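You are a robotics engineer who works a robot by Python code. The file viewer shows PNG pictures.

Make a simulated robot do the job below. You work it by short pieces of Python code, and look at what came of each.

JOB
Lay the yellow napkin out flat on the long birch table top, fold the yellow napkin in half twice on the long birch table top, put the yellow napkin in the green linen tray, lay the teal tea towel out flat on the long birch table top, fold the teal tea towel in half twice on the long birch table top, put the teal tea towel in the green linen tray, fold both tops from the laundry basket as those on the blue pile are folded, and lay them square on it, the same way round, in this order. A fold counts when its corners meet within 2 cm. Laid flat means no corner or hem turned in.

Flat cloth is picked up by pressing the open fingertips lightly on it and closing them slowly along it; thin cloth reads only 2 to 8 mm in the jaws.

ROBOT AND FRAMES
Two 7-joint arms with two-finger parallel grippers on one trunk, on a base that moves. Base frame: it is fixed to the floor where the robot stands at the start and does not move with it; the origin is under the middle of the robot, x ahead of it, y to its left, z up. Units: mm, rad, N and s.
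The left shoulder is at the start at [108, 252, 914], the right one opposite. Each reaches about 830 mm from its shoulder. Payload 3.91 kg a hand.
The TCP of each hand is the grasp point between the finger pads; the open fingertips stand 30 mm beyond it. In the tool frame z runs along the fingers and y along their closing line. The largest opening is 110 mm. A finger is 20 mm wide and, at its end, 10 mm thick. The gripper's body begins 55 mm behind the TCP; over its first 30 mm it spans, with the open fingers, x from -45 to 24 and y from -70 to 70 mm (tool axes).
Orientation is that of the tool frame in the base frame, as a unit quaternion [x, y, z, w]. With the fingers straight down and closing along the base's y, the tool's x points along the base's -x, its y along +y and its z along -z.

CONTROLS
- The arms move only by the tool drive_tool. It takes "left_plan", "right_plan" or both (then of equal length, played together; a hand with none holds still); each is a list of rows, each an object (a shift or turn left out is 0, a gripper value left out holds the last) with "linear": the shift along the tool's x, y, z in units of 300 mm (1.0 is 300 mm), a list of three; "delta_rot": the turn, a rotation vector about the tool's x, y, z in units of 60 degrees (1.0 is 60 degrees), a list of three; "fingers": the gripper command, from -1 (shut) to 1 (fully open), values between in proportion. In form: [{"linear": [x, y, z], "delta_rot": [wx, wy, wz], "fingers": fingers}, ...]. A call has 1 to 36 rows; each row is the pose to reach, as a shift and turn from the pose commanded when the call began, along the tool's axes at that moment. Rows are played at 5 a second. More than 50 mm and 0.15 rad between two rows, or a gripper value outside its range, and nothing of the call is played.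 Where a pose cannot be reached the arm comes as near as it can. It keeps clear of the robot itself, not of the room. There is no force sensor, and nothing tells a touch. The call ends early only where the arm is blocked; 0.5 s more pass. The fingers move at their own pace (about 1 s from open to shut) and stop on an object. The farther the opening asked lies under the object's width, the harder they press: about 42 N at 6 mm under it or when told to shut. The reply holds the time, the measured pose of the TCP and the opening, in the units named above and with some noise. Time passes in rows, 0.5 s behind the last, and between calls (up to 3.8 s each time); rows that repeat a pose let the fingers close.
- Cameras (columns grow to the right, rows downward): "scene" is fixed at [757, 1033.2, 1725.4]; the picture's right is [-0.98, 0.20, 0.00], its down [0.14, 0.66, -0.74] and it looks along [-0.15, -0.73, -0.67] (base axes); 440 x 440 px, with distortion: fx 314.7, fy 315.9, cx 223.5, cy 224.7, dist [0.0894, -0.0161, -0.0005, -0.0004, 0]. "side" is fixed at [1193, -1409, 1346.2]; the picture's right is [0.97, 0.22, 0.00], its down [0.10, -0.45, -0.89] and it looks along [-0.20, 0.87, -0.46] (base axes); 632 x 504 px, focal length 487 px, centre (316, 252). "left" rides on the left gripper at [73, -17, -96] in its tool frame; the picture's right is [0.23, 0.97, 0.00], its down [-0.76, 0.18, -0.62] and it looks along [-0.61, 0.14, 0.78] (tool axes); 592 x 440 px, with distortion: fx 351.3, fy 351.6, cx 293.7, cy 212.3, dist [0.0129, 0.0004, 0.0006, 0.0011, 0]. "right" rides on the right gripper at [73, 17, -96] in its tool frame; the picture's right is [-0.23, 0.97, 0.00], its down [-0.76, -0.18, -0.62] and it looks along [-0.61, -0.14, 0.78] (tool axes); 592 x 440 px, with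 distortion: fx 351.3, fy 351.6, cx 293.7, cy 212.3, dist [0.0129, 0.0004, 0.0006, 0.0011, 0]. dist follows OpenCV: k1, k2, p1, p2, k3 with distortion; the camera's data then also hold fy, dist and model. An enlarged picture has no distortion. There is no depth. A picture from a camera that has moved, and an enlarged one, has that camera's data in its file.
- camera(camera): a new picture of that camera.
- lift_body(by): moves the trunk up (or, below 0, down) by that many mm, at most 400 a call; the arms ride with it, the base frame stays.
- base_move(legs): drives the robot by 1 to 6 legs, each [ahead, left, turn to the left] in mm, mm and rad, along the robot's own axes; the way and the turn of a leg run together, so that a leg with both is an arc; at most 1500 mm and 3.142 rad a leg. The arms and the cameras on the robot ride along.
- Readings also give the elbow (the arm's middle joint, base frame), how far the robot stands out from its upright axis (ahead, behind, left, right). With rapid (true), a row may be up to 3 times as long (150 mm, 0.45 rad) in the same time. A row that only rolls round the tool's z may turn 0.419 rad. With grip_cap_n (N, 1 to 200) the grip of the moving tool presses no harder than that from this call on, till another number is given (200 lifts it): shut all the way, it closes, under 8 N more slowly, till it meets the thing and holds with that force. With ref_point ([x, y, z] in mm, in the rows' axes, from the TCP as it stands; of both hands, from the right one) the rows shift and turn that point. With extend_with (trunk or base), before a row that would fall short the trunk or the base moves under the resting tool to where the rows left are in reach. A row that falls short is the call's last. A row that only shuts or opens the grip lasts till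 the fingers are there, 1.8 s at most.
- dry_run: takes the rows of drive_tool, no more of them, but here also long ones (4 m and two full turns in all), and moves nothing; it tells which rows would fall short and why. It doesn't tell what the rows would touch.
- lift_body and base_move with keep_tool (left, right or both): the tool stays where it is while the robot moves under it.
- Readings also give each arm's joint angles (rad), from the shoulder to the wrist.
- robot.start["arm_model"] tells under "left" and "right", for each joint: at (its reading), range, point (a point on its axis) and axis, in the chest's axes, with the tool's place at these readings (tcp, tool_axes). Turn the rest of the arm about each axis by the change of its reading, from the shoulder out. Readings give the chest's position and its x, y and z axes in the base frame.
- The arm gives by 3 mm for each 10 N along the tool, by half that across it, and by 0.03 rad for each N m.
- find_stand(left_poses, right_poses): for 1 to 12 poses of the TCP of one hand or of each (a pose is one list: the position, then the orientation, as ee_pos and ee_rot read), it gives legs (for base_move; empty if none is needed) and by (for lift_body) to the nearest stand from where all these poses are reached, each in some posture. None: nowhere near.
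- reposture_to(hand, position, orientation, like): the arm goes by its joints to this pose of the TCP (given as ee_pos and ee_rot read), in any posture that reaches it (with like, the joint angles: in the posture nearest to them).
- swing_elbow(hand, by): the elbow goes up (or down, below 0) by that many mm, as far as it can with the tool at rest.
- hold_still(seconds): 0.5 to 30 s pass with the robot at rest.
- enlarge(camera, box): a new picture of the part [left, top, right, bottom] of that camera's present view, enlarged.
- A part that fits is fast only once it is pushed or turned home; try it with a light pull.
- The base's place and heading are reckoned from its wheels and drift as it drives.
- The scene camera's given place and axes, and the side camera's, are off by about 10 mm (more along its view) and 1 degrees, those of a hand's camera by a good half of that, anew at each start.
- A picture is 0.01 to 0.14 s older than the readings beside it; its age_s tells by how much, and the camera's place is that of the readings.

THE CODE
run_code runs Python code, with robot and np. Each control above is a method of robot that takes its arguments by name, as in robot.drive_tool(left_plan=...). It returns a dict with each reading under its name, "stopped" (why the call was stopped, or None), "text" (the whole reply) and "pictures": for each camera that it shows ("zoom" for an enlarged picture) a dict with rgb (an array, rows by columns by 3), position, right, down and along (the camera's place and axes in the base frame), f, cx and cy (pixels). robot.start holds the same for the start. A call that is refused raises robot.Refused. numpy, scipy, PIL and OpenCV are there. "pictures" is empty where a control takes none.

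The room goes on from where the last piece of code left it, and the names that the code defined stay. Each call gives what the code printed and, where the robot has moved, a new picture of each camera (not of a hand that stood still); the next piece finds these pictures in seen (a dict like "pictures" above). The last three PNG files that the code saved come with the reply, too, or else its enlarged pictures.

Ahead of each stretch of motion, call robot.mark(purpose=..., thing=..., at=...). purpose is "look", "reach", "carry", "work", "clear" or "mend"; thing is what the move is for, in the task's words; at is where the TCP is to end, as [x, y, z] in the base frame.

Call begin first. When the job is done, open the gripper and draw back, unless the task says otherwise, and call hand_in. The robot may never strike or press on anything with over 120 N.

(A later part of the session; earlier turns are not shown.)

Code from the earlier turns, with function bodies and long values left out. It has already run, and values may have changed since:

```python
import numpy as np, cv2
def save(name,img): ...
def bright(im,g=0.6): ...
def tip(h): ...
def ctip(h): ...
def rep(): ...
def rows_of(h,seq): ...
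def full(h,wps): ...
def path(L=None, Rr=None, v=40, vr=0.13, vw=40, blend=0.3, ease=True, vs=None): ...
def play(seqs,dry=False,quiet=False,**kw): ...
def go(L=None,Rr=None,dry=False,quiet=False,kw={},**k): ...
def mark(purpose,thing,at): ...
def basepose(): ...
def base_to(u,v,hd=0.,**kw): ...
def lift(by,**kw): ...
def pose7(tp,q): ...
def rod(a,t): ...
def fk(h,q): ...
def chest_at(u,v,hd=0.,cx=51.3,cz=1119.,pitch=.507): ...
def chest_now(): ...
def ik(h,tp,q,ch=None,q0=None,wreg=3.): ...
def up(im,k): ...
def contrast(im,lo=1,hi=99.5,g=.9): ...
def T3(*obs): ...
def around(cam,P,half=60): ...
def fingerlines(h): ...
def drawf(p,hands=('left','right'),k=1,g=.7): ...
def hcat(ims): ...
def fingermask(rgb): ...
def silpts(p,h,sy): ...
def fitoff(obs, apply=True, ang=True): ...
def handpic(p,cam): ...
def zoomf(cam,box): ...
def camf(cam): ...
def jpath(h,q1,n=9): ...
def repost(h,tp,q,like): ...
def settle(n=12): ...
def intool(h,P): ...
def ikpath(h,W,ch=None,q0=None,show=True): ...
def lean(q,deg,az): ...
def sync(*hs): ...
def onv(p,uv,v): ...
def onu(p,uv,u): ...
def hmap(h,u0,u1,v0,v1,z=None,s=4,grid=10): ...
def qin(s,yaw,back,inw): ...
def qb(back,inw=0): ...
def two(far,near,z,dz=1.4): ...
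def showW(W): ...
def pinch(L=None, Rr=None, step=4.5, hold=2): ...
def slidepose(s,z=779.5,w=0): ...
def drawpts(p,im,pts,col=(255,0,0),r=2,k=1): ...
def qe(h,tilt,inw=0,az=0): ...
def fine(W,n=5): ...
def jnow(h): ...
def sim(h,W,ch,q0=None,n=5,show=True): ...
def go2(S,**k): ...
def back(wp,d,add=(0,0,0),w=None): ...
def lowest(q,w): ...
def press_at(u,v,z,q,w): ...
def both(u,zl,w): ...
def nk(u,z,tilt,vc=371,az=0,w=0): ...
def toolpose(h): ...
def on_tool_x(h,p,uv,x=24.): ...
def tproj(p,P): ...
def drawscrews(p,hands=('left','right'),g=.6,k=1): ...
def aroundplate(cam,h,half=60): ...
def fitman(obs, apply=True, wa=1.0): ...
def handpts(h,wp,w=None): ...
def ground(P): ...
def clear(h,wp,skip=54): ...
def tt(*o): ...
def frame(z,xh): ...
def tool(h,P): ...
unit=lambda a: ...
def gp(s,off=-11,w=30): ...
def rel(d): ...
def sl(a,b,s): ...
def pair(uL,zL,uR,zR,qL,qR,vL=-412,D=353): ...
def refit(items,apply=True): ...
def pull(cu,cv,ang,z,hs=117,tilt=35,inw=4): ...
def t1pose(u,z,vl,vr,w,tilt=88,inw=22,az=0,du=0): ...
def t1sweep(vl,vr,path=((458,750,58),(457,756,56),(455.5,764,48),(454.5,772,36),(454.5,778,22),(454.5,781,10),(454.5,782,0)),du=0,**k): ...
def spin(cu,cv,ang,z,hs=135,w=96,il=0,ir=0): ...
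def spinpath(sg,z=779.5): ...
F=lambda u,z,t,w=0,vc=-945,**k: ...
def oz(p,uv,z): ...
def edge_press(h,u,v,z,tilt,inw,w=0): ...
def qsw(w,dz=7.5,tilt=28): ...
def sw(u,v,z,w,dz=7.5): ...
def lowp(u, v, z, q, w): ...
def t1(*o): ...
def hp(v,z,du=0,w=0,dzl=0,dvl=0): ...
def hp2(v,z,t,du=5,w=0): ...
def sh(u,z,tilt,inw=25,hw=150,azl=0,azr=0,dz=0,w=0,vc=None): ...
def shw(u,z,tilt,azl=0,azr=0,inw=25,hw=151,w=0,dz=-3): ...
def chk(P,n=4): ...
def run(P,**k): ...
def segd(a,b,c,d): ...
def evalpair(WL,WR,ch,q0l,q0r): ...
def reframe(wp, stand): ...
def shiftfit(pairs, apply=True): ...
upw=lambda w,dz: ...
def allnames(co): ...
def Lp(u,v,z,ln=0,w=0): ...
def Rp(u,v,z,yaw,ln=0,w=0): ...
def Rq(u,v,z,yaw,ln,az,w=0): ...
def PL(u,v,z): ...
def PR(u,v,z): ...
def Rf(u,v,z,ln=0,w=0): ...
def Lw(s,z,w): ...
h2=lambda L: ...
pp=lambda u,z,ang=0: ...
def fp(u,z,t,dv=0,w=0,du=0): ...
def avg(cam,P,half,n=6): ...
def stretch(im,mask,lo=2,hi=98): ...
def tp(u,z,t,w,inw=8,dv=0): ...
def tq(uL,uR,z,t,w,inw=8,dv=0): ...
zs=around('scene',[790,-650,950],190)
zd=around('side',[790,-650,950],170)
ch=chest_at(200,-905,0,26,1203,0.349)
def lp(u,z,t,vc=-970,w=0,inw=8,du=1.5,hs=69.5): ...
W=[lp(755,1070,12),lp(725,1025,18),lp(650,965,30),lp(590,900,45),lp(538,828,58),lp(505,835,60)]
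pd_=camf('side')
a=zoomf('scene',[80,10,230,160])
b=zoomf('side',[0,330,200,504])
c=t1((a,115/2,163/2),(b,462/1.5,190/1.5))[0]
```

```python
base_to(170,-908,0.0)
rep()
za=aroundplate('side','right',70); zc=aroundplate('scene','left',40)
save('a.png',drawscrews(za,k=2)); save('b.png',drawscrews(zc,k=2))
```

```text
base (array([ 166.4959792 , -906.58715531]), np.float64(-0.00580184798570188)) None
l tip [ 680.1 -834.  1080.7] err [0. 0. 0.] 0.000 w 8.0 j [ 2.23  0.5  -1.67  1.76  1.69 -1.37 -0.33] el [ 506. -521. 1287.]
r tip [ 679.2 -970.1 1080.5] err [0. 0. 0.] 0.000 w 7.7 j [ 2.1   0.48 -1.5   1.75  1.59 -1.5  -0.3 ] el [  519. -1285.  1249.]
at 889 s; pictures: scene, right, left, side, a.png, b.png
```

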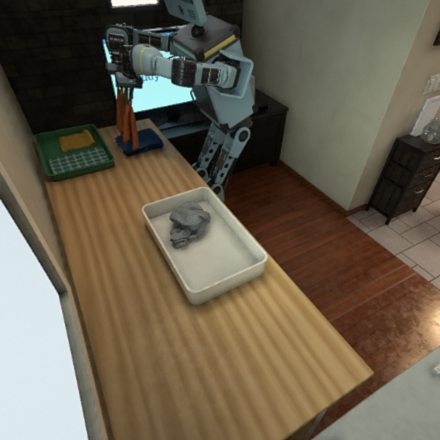

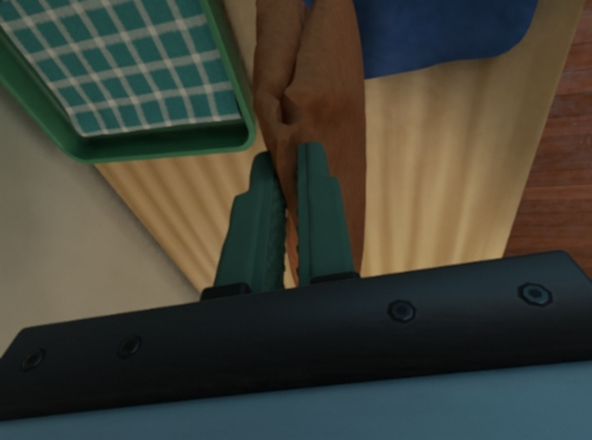

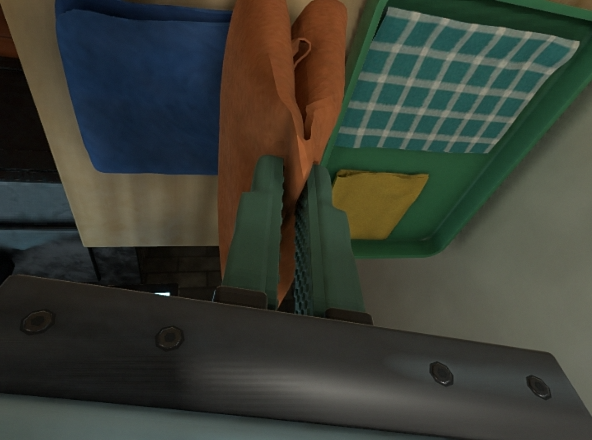

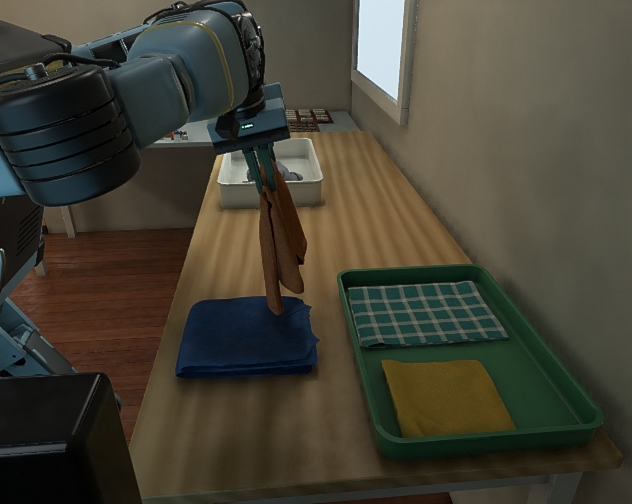

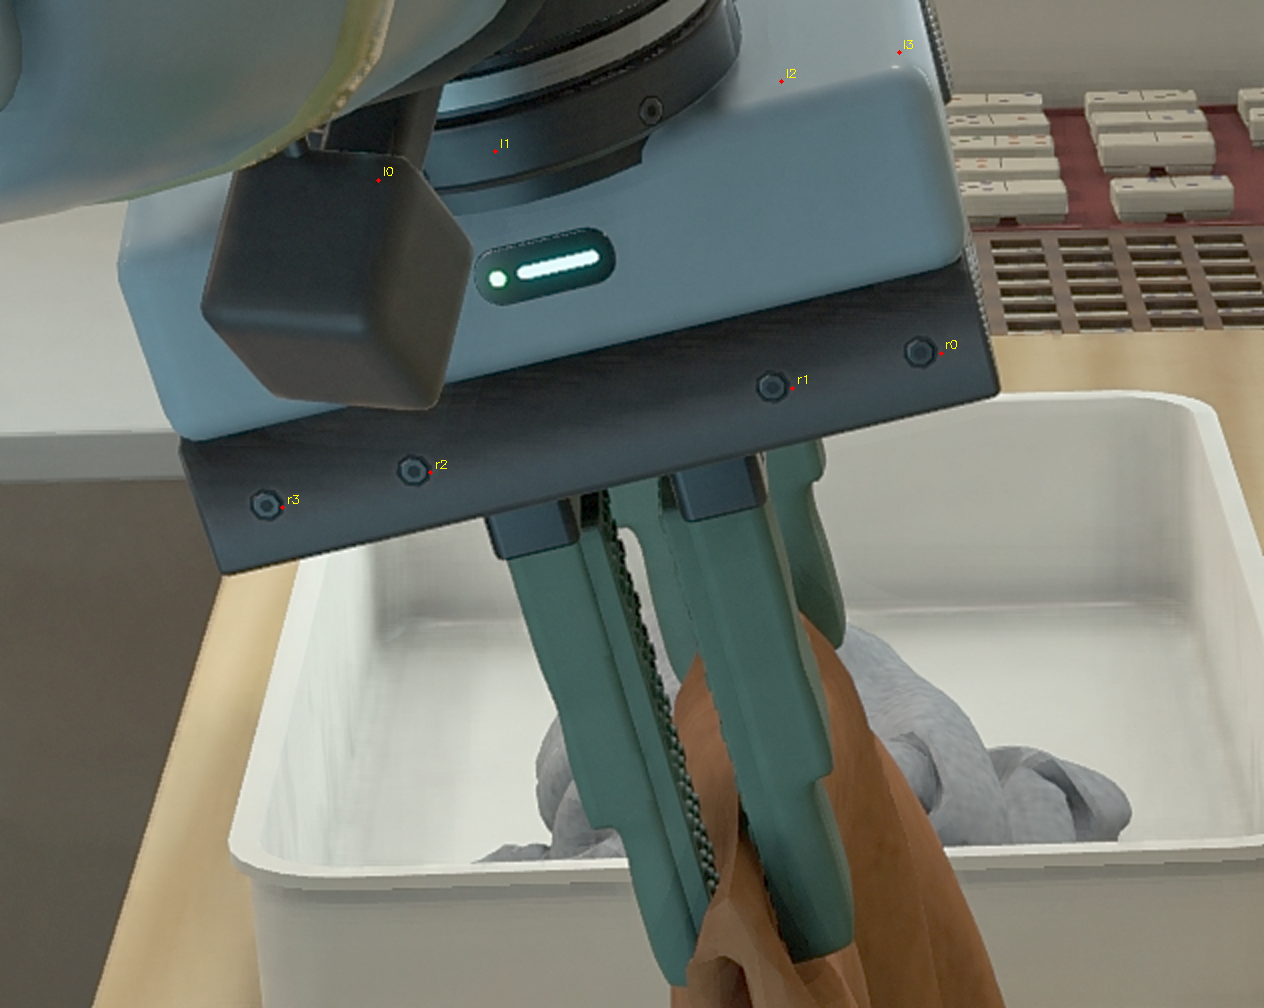

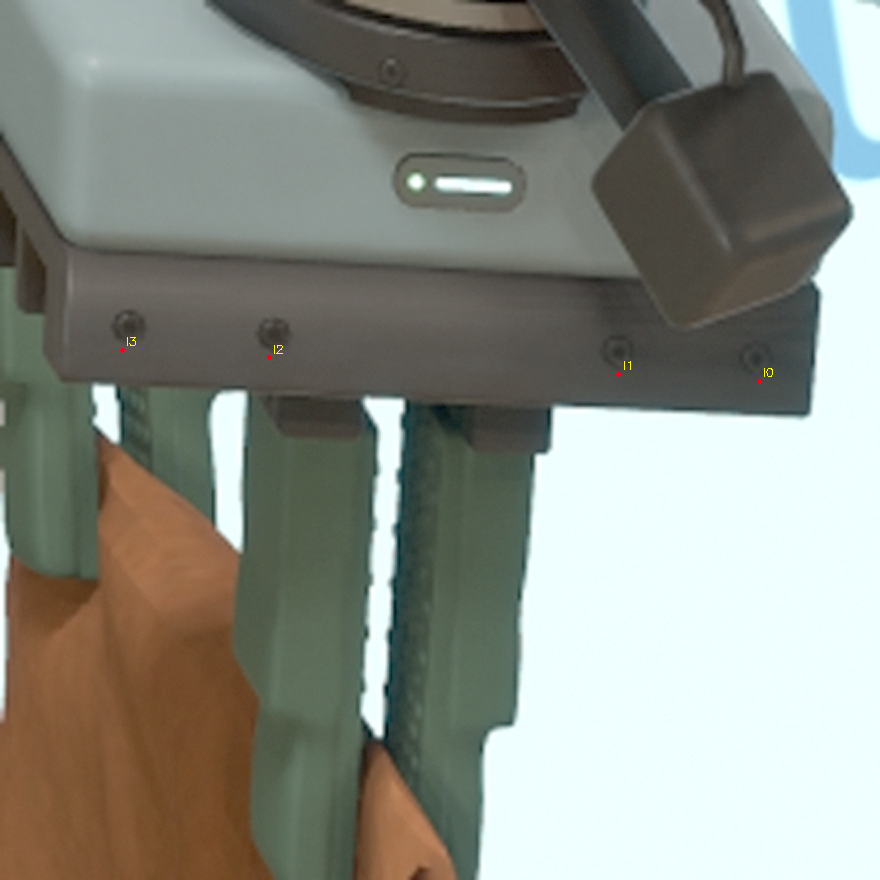

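```python
refit([(za,'right',h2([(919,352),(772,386),(413,470),(266,505)])),(zc,'left',h2([(129,325),(273,331),(617,351),(756,357)]))])
sync('left','right'); rep()
mark('carry','orange top',[690,-969,1005])
P=[lp(722,1072,12,vc=-955),lp(738,1052,12,vc=-969),lp(736,1034,12,vc=-969),lp(716,1022,15,vc=-969),lp(690,1004,20,vc=-969)]
run(P,v=20)
zs=around('scene',[700,-965,890],190); zd=around('side',[700,-965,890],160)
save('a.png',bright(up(zs['rgb'],2))); save('b.png',bright(up(zd['rgb'],2)))
```

```text
right [0 1 2 3] [-11.  -0.]
left [3 2 1 0] [  4. -12.]
du,dv,da*400,dz [-2.3 -4.5 -0.3  1.4] res [ 0.8 -0.   0.4  0.1 -0.4  0.3 -0.7  0.3 -0.7  0.2 -0.3  0.4  0.6 -0.1
  0.7  0.1 -0.1  1.4]
{'d': array([ -0.24400764, -18.35705328,   0.        ]), 'a': np.float64(0.01686547037221591)} (array([ 164.22716024, -911.12094277]), np.float64(-0.006634529627784103))
l tip [ 677.9 -839.  1080.7] err [0. 0. 0.] 0.000 w 8.0 j [ 2.23  0.5  -1.67  1.76  1.69 -1.37 -0.33] el [ 504. -526. 1287.]
r tip [ 676.9 -975.1 1080.5] err [0. 0. 0.] 0.000 w 7.7 j [ 2.1   0.48 -1.5   1.75  1.59 -1.5  -0.3 ] el [  516. -1290.  1249.]
dry 10 rows: every row is in reach
l tip [ 688.5 -898.6 1002.4] err [ 0.1  1.  -1.6] 0.004 w 7.7 j [ 2.12  0.35 -1.78  1.77  1.4  -1.21 -0.12] el [ 532. -574. 1254.]
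r tip [  690.3 -1038.6  1004.4] err [-1.2 -0.2  0.4] 0.004 w 7.7 j [ 1.95  0.69 -1.57  1.93  1.31 -1.33 -0.32] el [  488. -1351.  1204.]
at 892 s; pictures: scene, right, left, side, a.png, b.png
```

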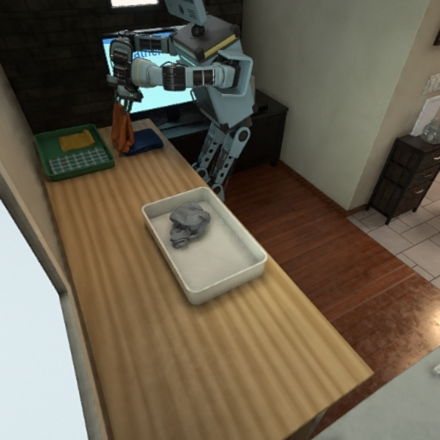

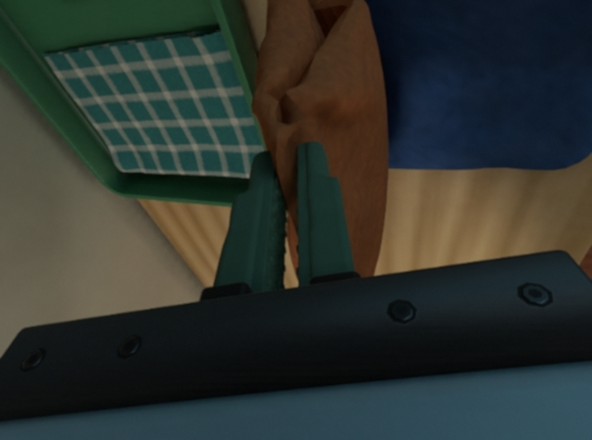

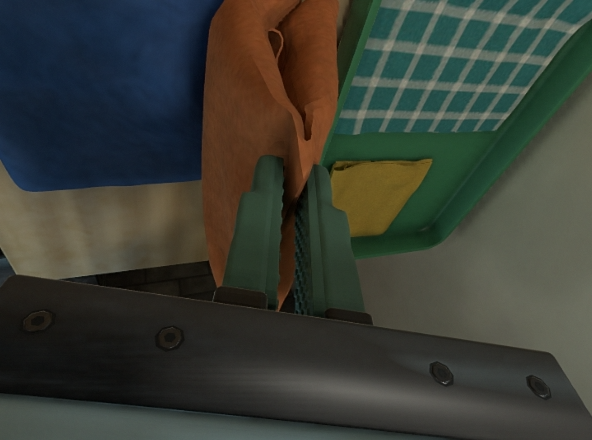

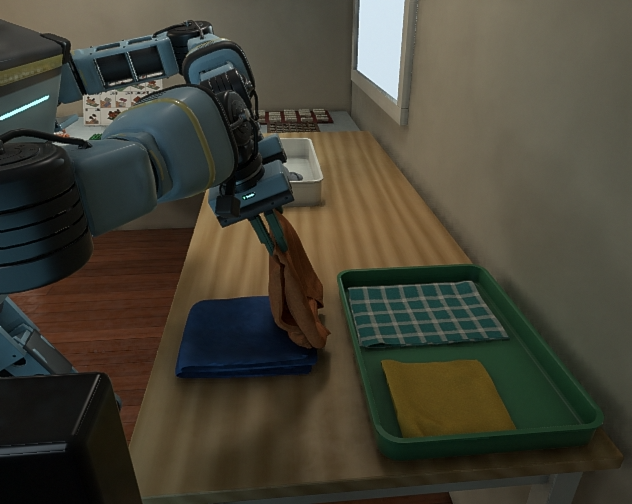

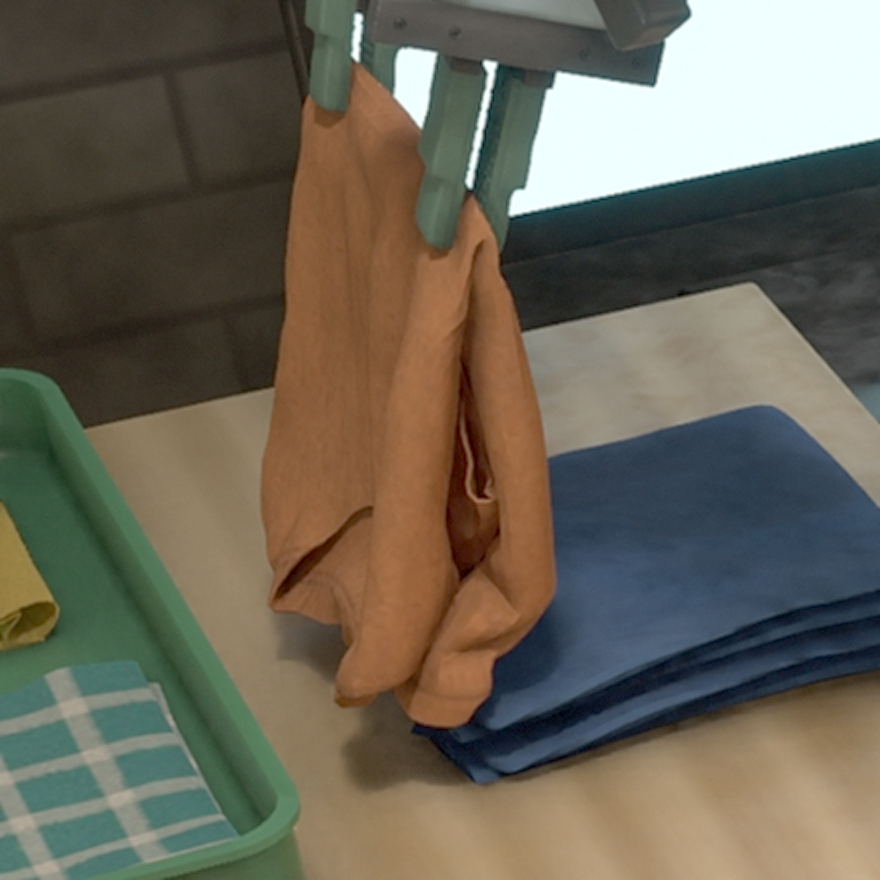

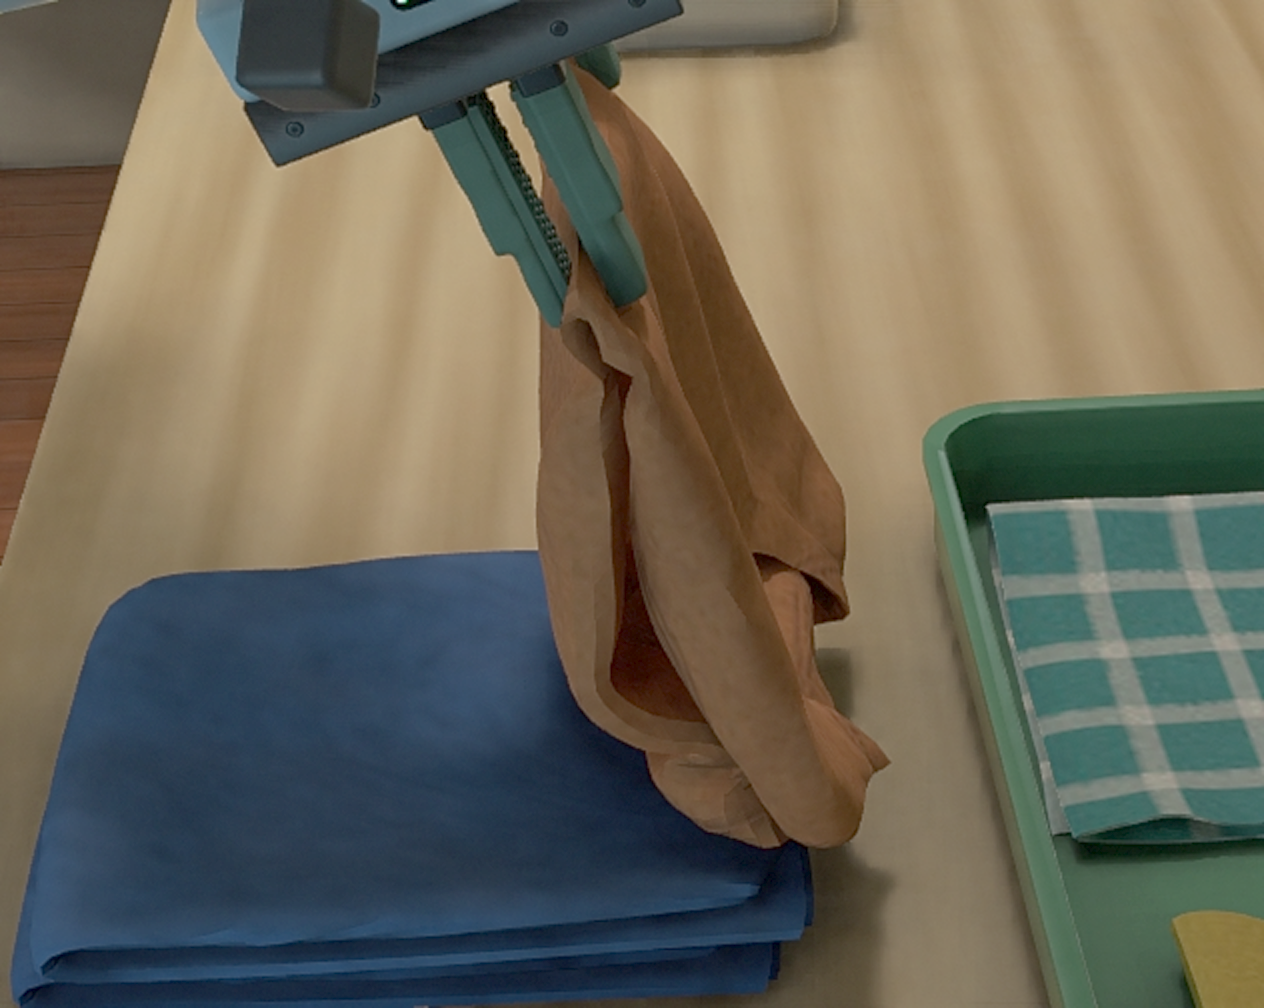

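```python
mark('carry','orange top',[590,-969,925])
P=[lp(655,992,26,vc=-970),lp(620,964,34,vc=-970),lp(592,928,42,vc=-970)]
run(P,v=16)
zs=around('scene',[670,-965,860],180); zd=around('side',[670,-965,860],160)
save('a.png',bright(up(zs['rgb'],2))); save('b.png',bright(up(zd['rgb'],2)))
```

```text
dry 10 rows: every row is in reach
l tip [ 589.7 -901.6  928.5] err [-0.8 -1.1  0.4] 0.006 w 7.6 j [ 2.02  0.24 -2.02  2.26  0.64 -1.45  0.6 ] el [ 543. -606. 1214.]
r tip [  592.3 -1040.9   928.2] err [-1.3 -1.5  0.1] 0.004 w 7.0 j [ 1.72  0.78 -1.8   2.46  0.44 -1.44  0.19] el [  463. -1375.  1135.]
at 895 s; pictures: scene, right, left, side, a.png, b.png
```

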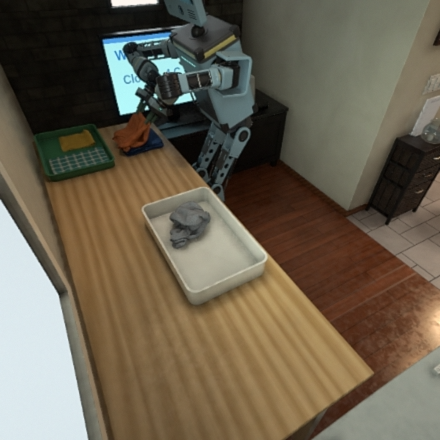

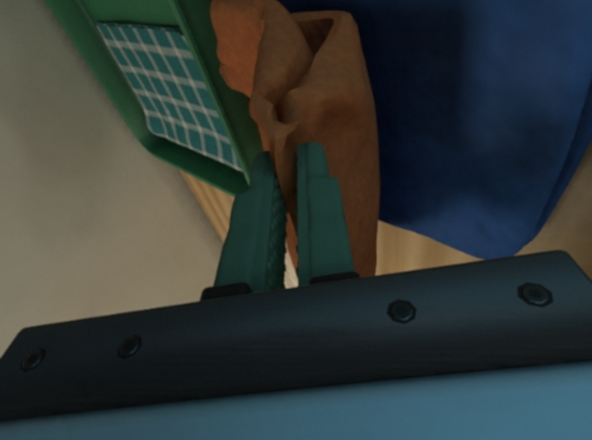

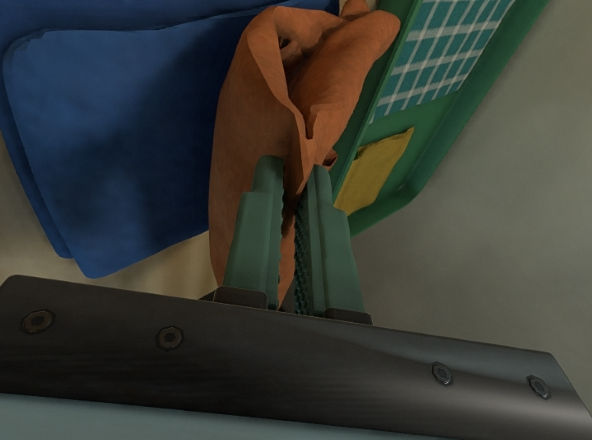

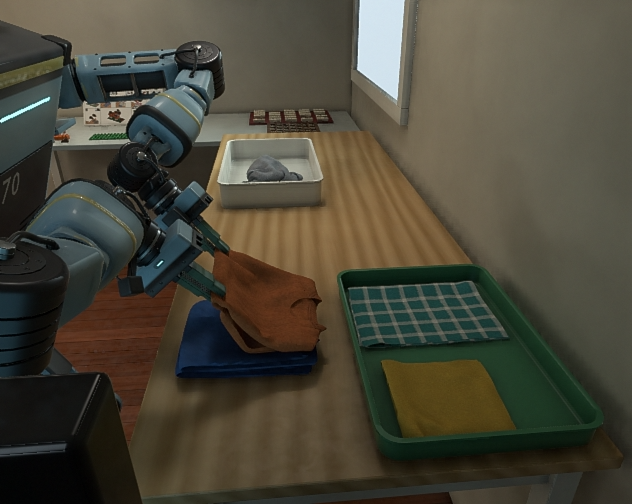

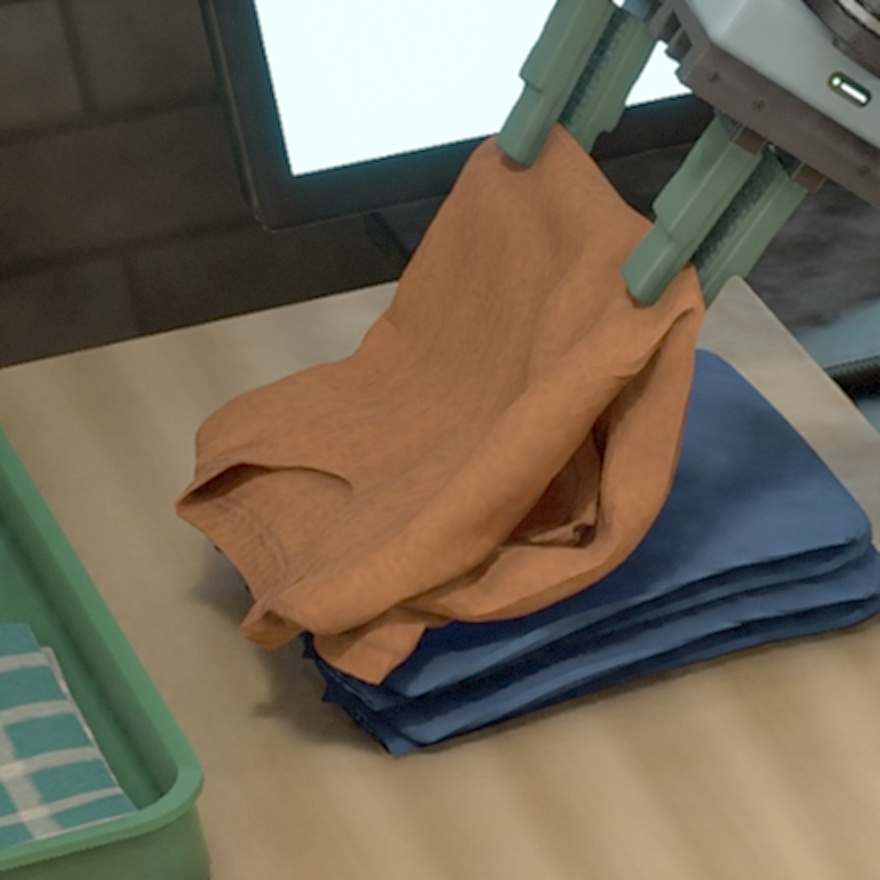

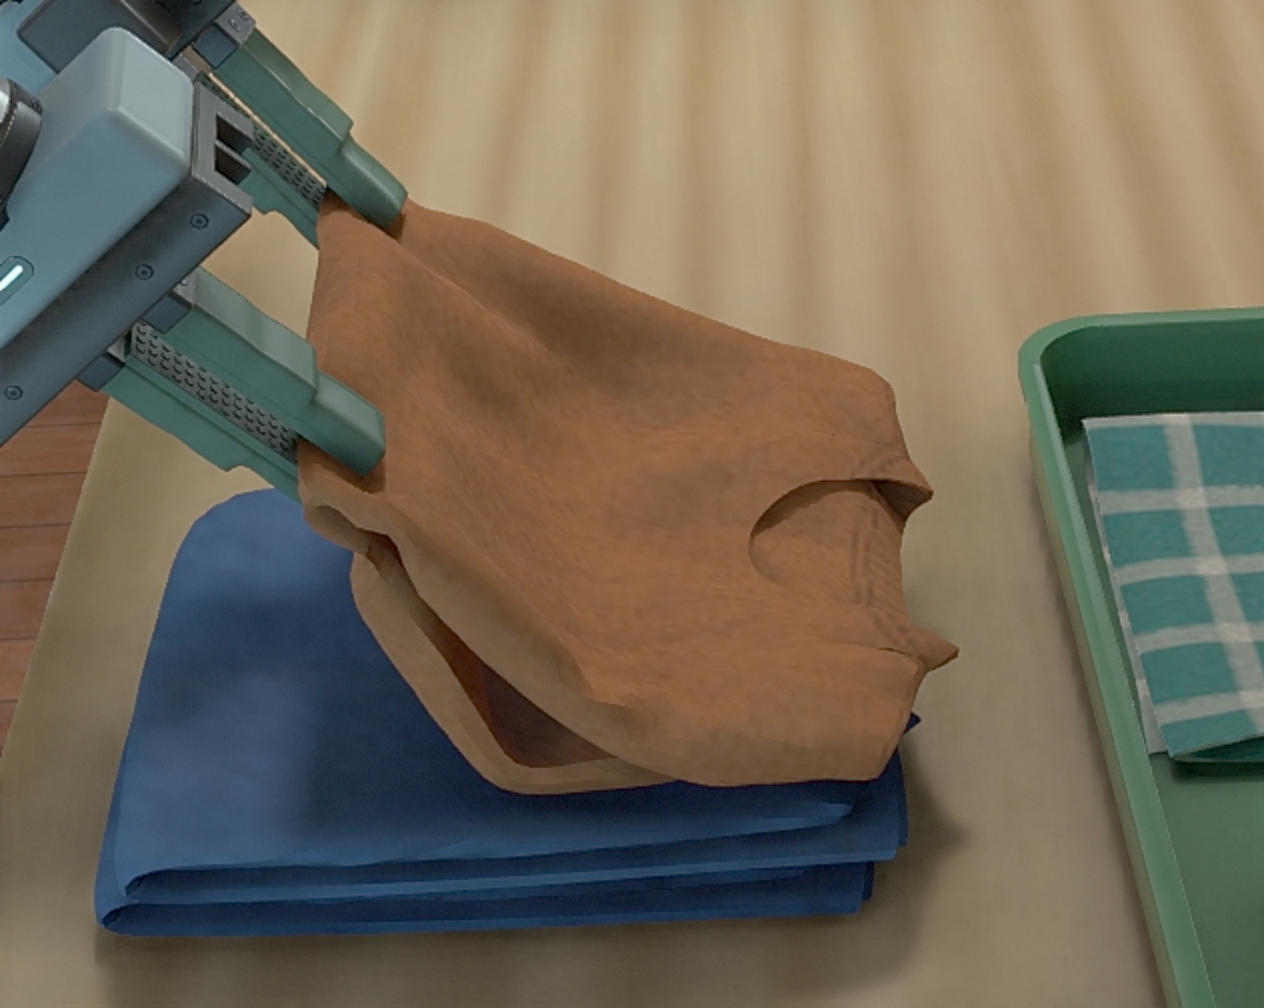

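```python
print('collarR',tt((zs,178,510),(zd,958,652)),'collarL',tt((zs,243,632),(zd,932,492)))
print('shR',tt((zs,200,428),(zd,880,770)),'shL',tt((zs,305,622),(zd,890,388)))
print('hemL',oz(zs,(378/2,683/2),809),oz(zs,(318/2,652/2),812))
print('lower half R side',oz(zd,(520/2,793/2),818),oz(zd,(660/2,783/2),817))
print('lower half L side',oz(zs,(510/2,620/2),812))
cl=camf('left'); cr=camf('right'); save('a.png',bright(up(cl['rgb'],2))); save('b.png',bright(up(cr['rgb'],2)))
zz=around('scene',[745,-960,815],80); save('c.png',bright(up(zz['rgb'],2),0.45))
```

```text
collarR (array([  768.8, -1013.4,   831. ]), array([0., 0.])) collarL (array([ 771.2, -914.7,  825.5]), array([0.2, 0.2]))
shR (array([  741.1, -1072.3,   834. ]), array([1.7, 1.7])) shL (array([ 757.1, -875.6,  844.6]), array([3.1, 3.1]))
hemL [ 731.  -880.3  809. ] [ 745.6 -909.6  812. ]
lower half R side [  634.3 -1052.6   818. ] [  675.6 -1050.8   817. ]
lower half L side [ 671.3 -897.3  812. ]
at 895 s; pictures: a.png, b.png, c.png
```

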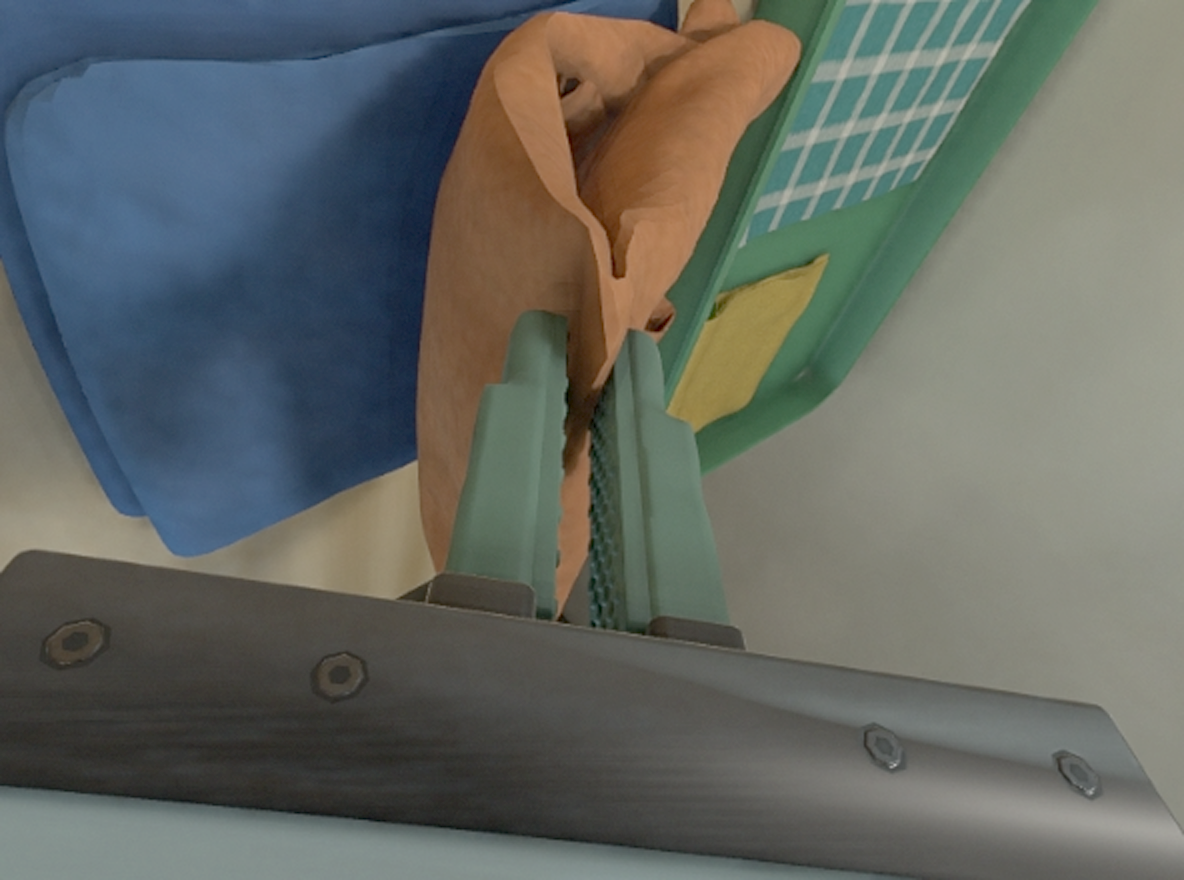

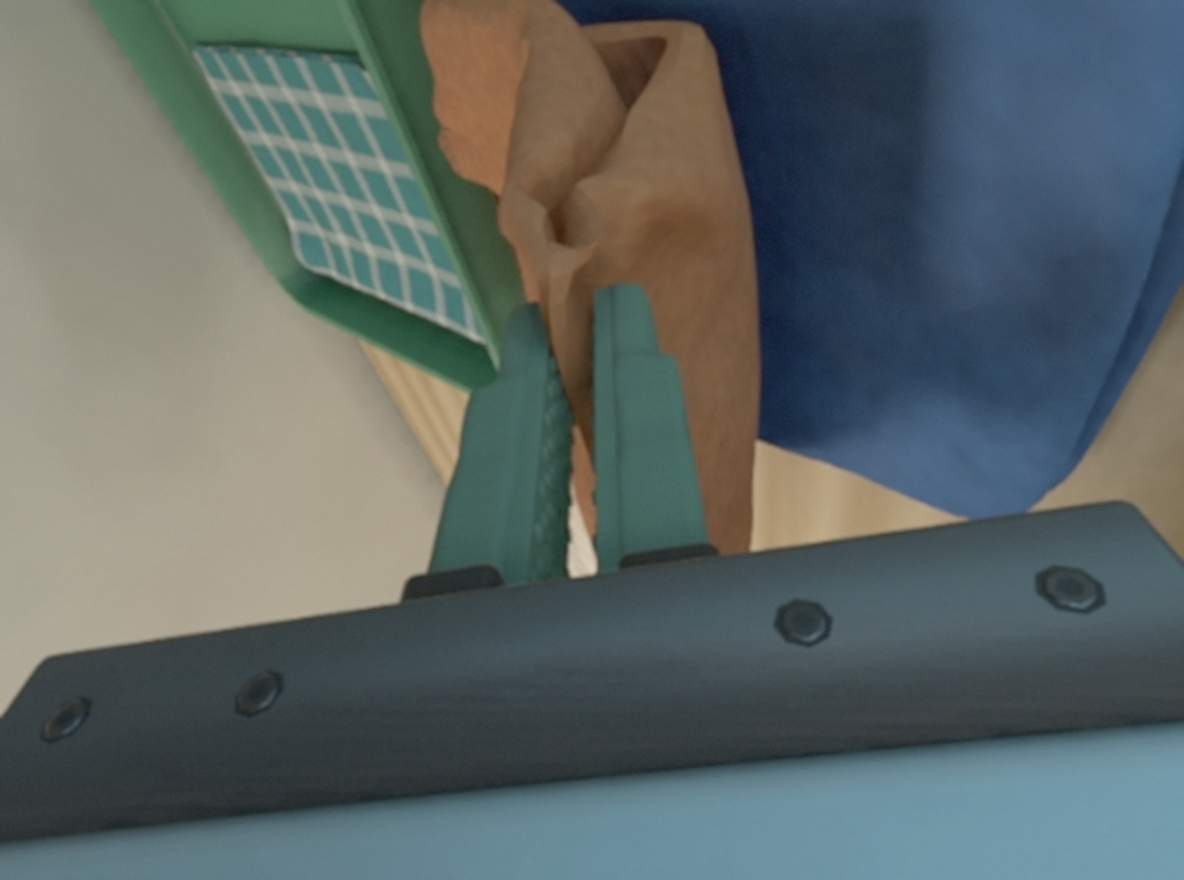

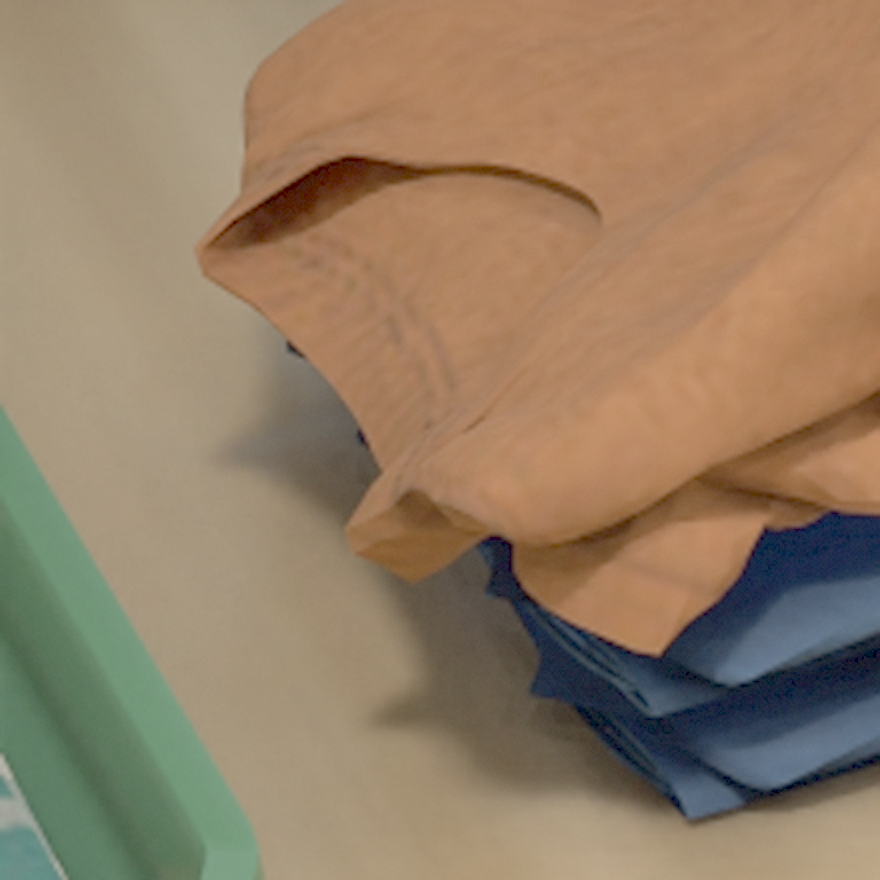

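```python
mark('carry','orange top',[535,-972,850])
P=[lp(562,895,40,vc=-972),lp(538,862,36,vc=-973)]
run(P,v=14)
zs=around('scene',[650,-965,830],170); zd=around('side',[650,-965,830],150)
save('a.png',bright(up(zs['rgb'],2))); save('b.png',bright(up(zd['rgb'],2)))
cl=camf('left'); cr=camf('right'); save('c.png',hcat([bright(cl['rgb']),bright(cr['rgb'])]))
```

```text
dry 7 rows: every row is in reach
l tip [ 535.  -903.8  863.7] err [-1.4 -0.3  1.8] 0.005 w 7.6 j [ 1.87  0.18 -2.1   2.26  0.57 -1.48  0.7 ] el [ 545. -624. 1160.]
r tip [  537.9 -1043.9   860.2] err [-1.6 -1.4 -1.8] 0.002 w 7.0 j [ 1.58  0.77 -1.91  2.48  0.31 -1.45  0.26] el [  454. -1374.  1098.]
at 897 s; pictures: scene, right, left, side, a.png, b.png, c.png
```

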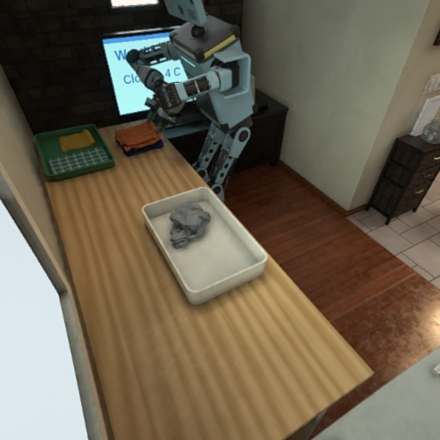

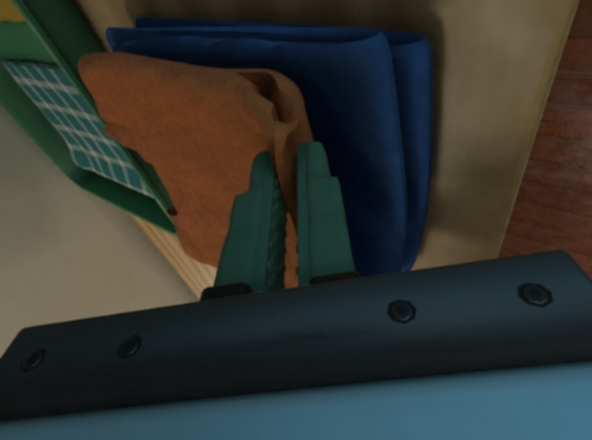

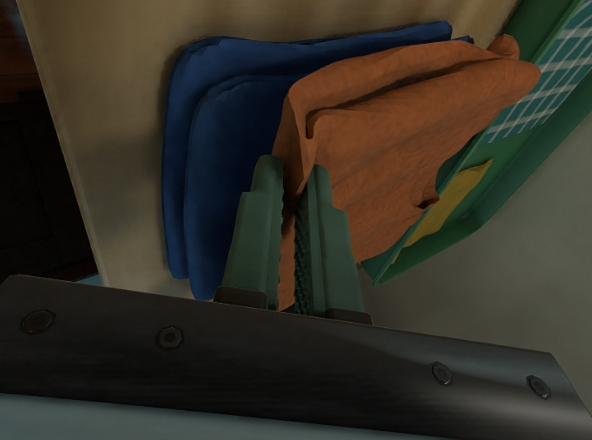

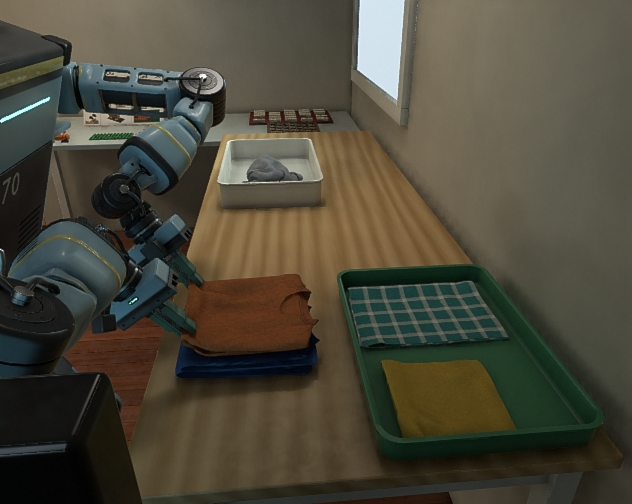

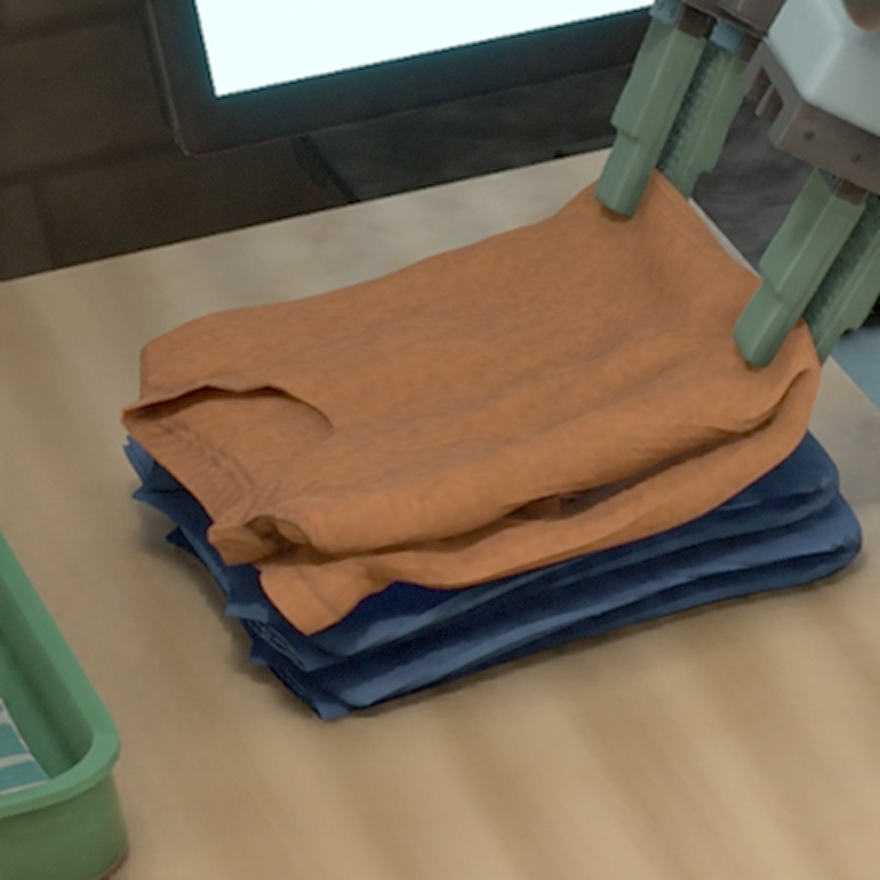

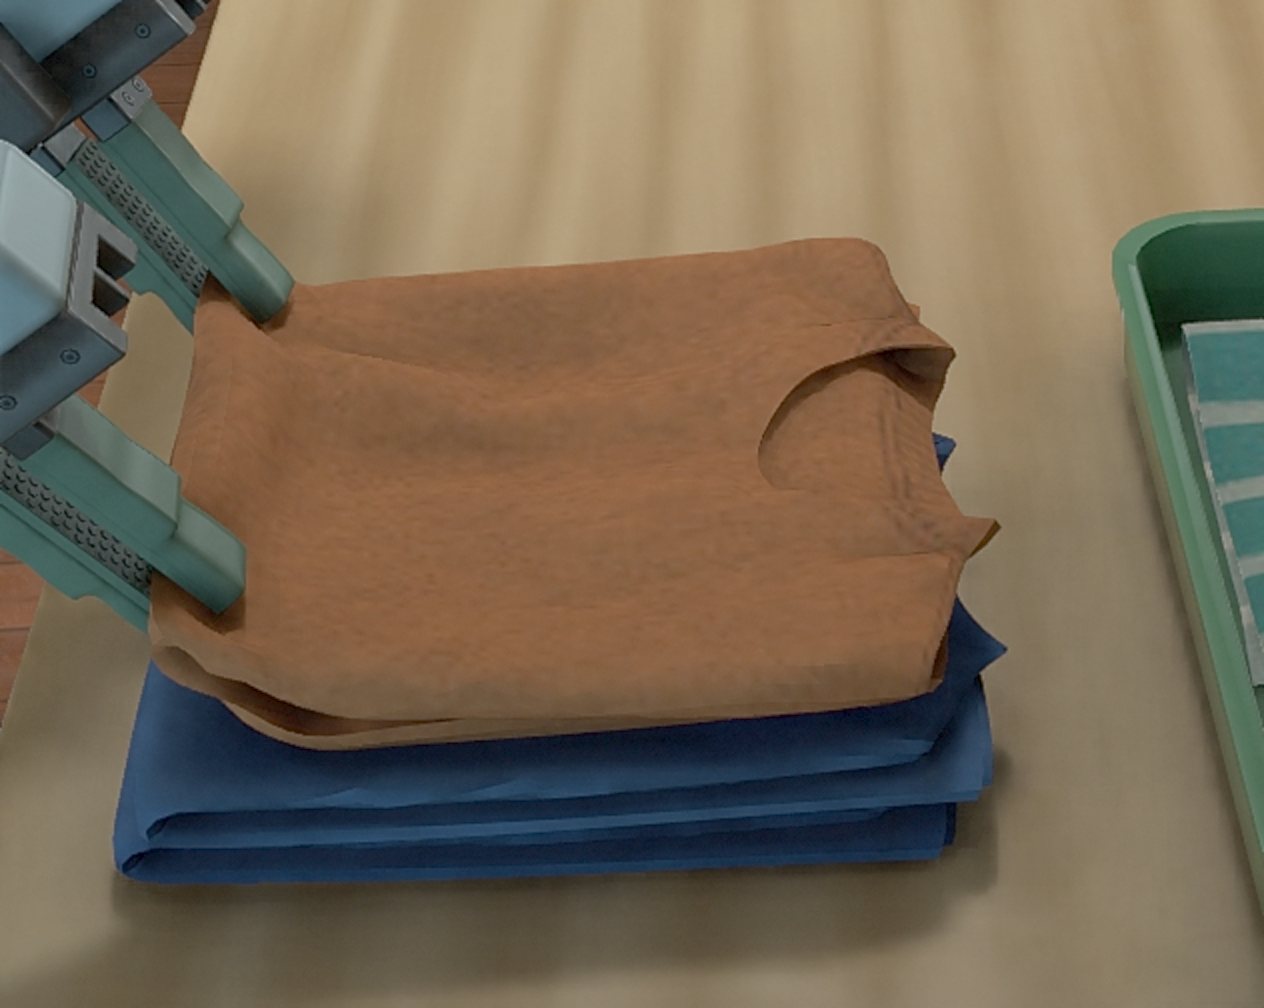

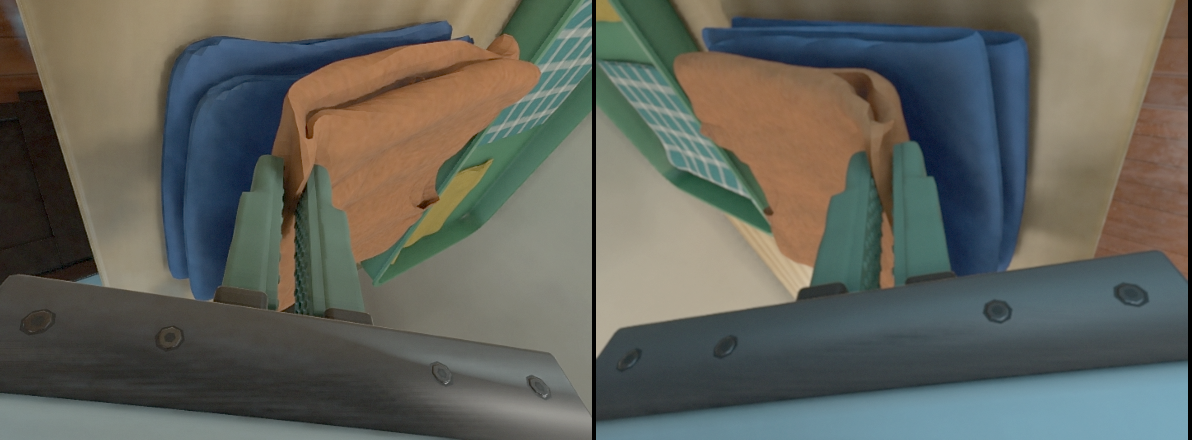

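```python
print('collarR',tt((zs,124,412),(zd,999,523)),'collarL',tt((zs,209,533),(zd,955,351)))
print('shR',tt((zs,143,350),(zd,930,688)),'shL',tt((zs,290,525),(zd,880,252)))
print('hemL',tt((zs,261,568),(zd,918,308)),oz(zs,(308/2,634/2),812))
print('hemR',oz(zd,(942/2,678/2),825),tt((zd,942,678),(cr,79*2,62*2)))
print('blue collar',tt((zs,133,497),(zd,1007,649)),tt((zs,225,614),(zd,956,442)))
print('neck',tt((zs,333,432),(zd,759,462)))
```

```text
collarR (array([  754.9, -1008.9,   847.2]), array([0.4, 0.4])) collarL (array([ 751.2, -910.9,  843.6]), array([0.2, 0.2]))
shR (array([  731.2, -1071. ,   839.1]), array([0.5, 0.5])) shL (array([ 729.7, -873.5,  859.1]), array([0.3, 0.3]))
hemL (array([ 741.6, -880.7,  841.7]), array([0., 0.])) [ 730.4 -879.6  812. ]
hemR [  735.6 -1049.4   825. ] (array([  734.1, -1066.9,   837.4]), array([1.3, 1.3]))
blue collar (array([  757.1, -1017.3,   808.7]), array([0.3, 0.3])) (array([ 751.6, -912.1,  810.1]), array([0.6, 0.6]))
neck (array([ 688.3, -965.1,  842.6]), array([0.3, 0.3]))
at 897 s; pictures: none, as the robot has not moved
```

```python
mark('carry','orange top',[531,-974,836])
P=[lp(533,846,50,vc=-974),lp(531,837,66,vc=-974)]
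Q=[lp(528,842,68,vc=-974,w=20),lp(510,847,72,vc=-974,w=22),lp(484,856,76,vc=-974,w=22)]
print(chk(P+Q))
r=go(L=[p[0] for p in P+Q],Rr=[p[1] for p in P+Q],dry=True)
run(P,v=8,vr=0.1)
mark('clear','orange top',[484,-974,856])
run(Q,v=10,vw=8)
zs=around('scene',[640,-965,830],170); zd=around('side',[640,-965,830],150)
save('a.png',bright(up(zs['rgb'],2))); save('b.png',bright(up(zd['rgb'],2)))
cl=camf('left'); cr=camf('right'); save('c.png',hcat([bright(cl['rgb']),bright(cr['rgb'])]))
```

```text
[('left', 10.9, (19.9, array([ 502., -891.,  832.]))), ('right', 10.9, (17.3, array([  501., -1057.,   829.])))]
dry 7 rows: left hand would fall short: row 6, 7 (row 6: joint 3, 6 at its end (1 is at the shoulder); short by 16.0 mm and 0.087 rad; another posture of the arm reaches the last pose; with extend_with the robot looks for a place from which the rows are in reach)
dry 7 rows: every row is in reach
l tip [ 528.2 -904.8  838. ] err [-1.3 -0.3  1. ] 0.005 w 7.2 j [ 1.67 -0.08 -2.43  2.13  0.07 -1.96  0.91] el [ 527. -705. 1090.]
r tip [  532.1 -1045.1   836.2] err [-0.4 -1.6 -0.8] 0.002 w 7.4 j [ 1.3   0.68 -2.15  2.33 -0.6  -1.67  0.36] el [  427. -1352.  1019.]
dry 9 rows: left hand would fall short: row 5, 6, 7, 8, 9 (row 5: joint 3, 6 at its end (1 is at the shoulder); short by 9.0 mm and 0.035 rad; another posture of the arm reaches the last pose; with extend_with the robot looks for a place from which the rows are in reach)
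NOT RUN
at 899 s; pictures: scene, right, left, side, a.png, b.png, c.png
```

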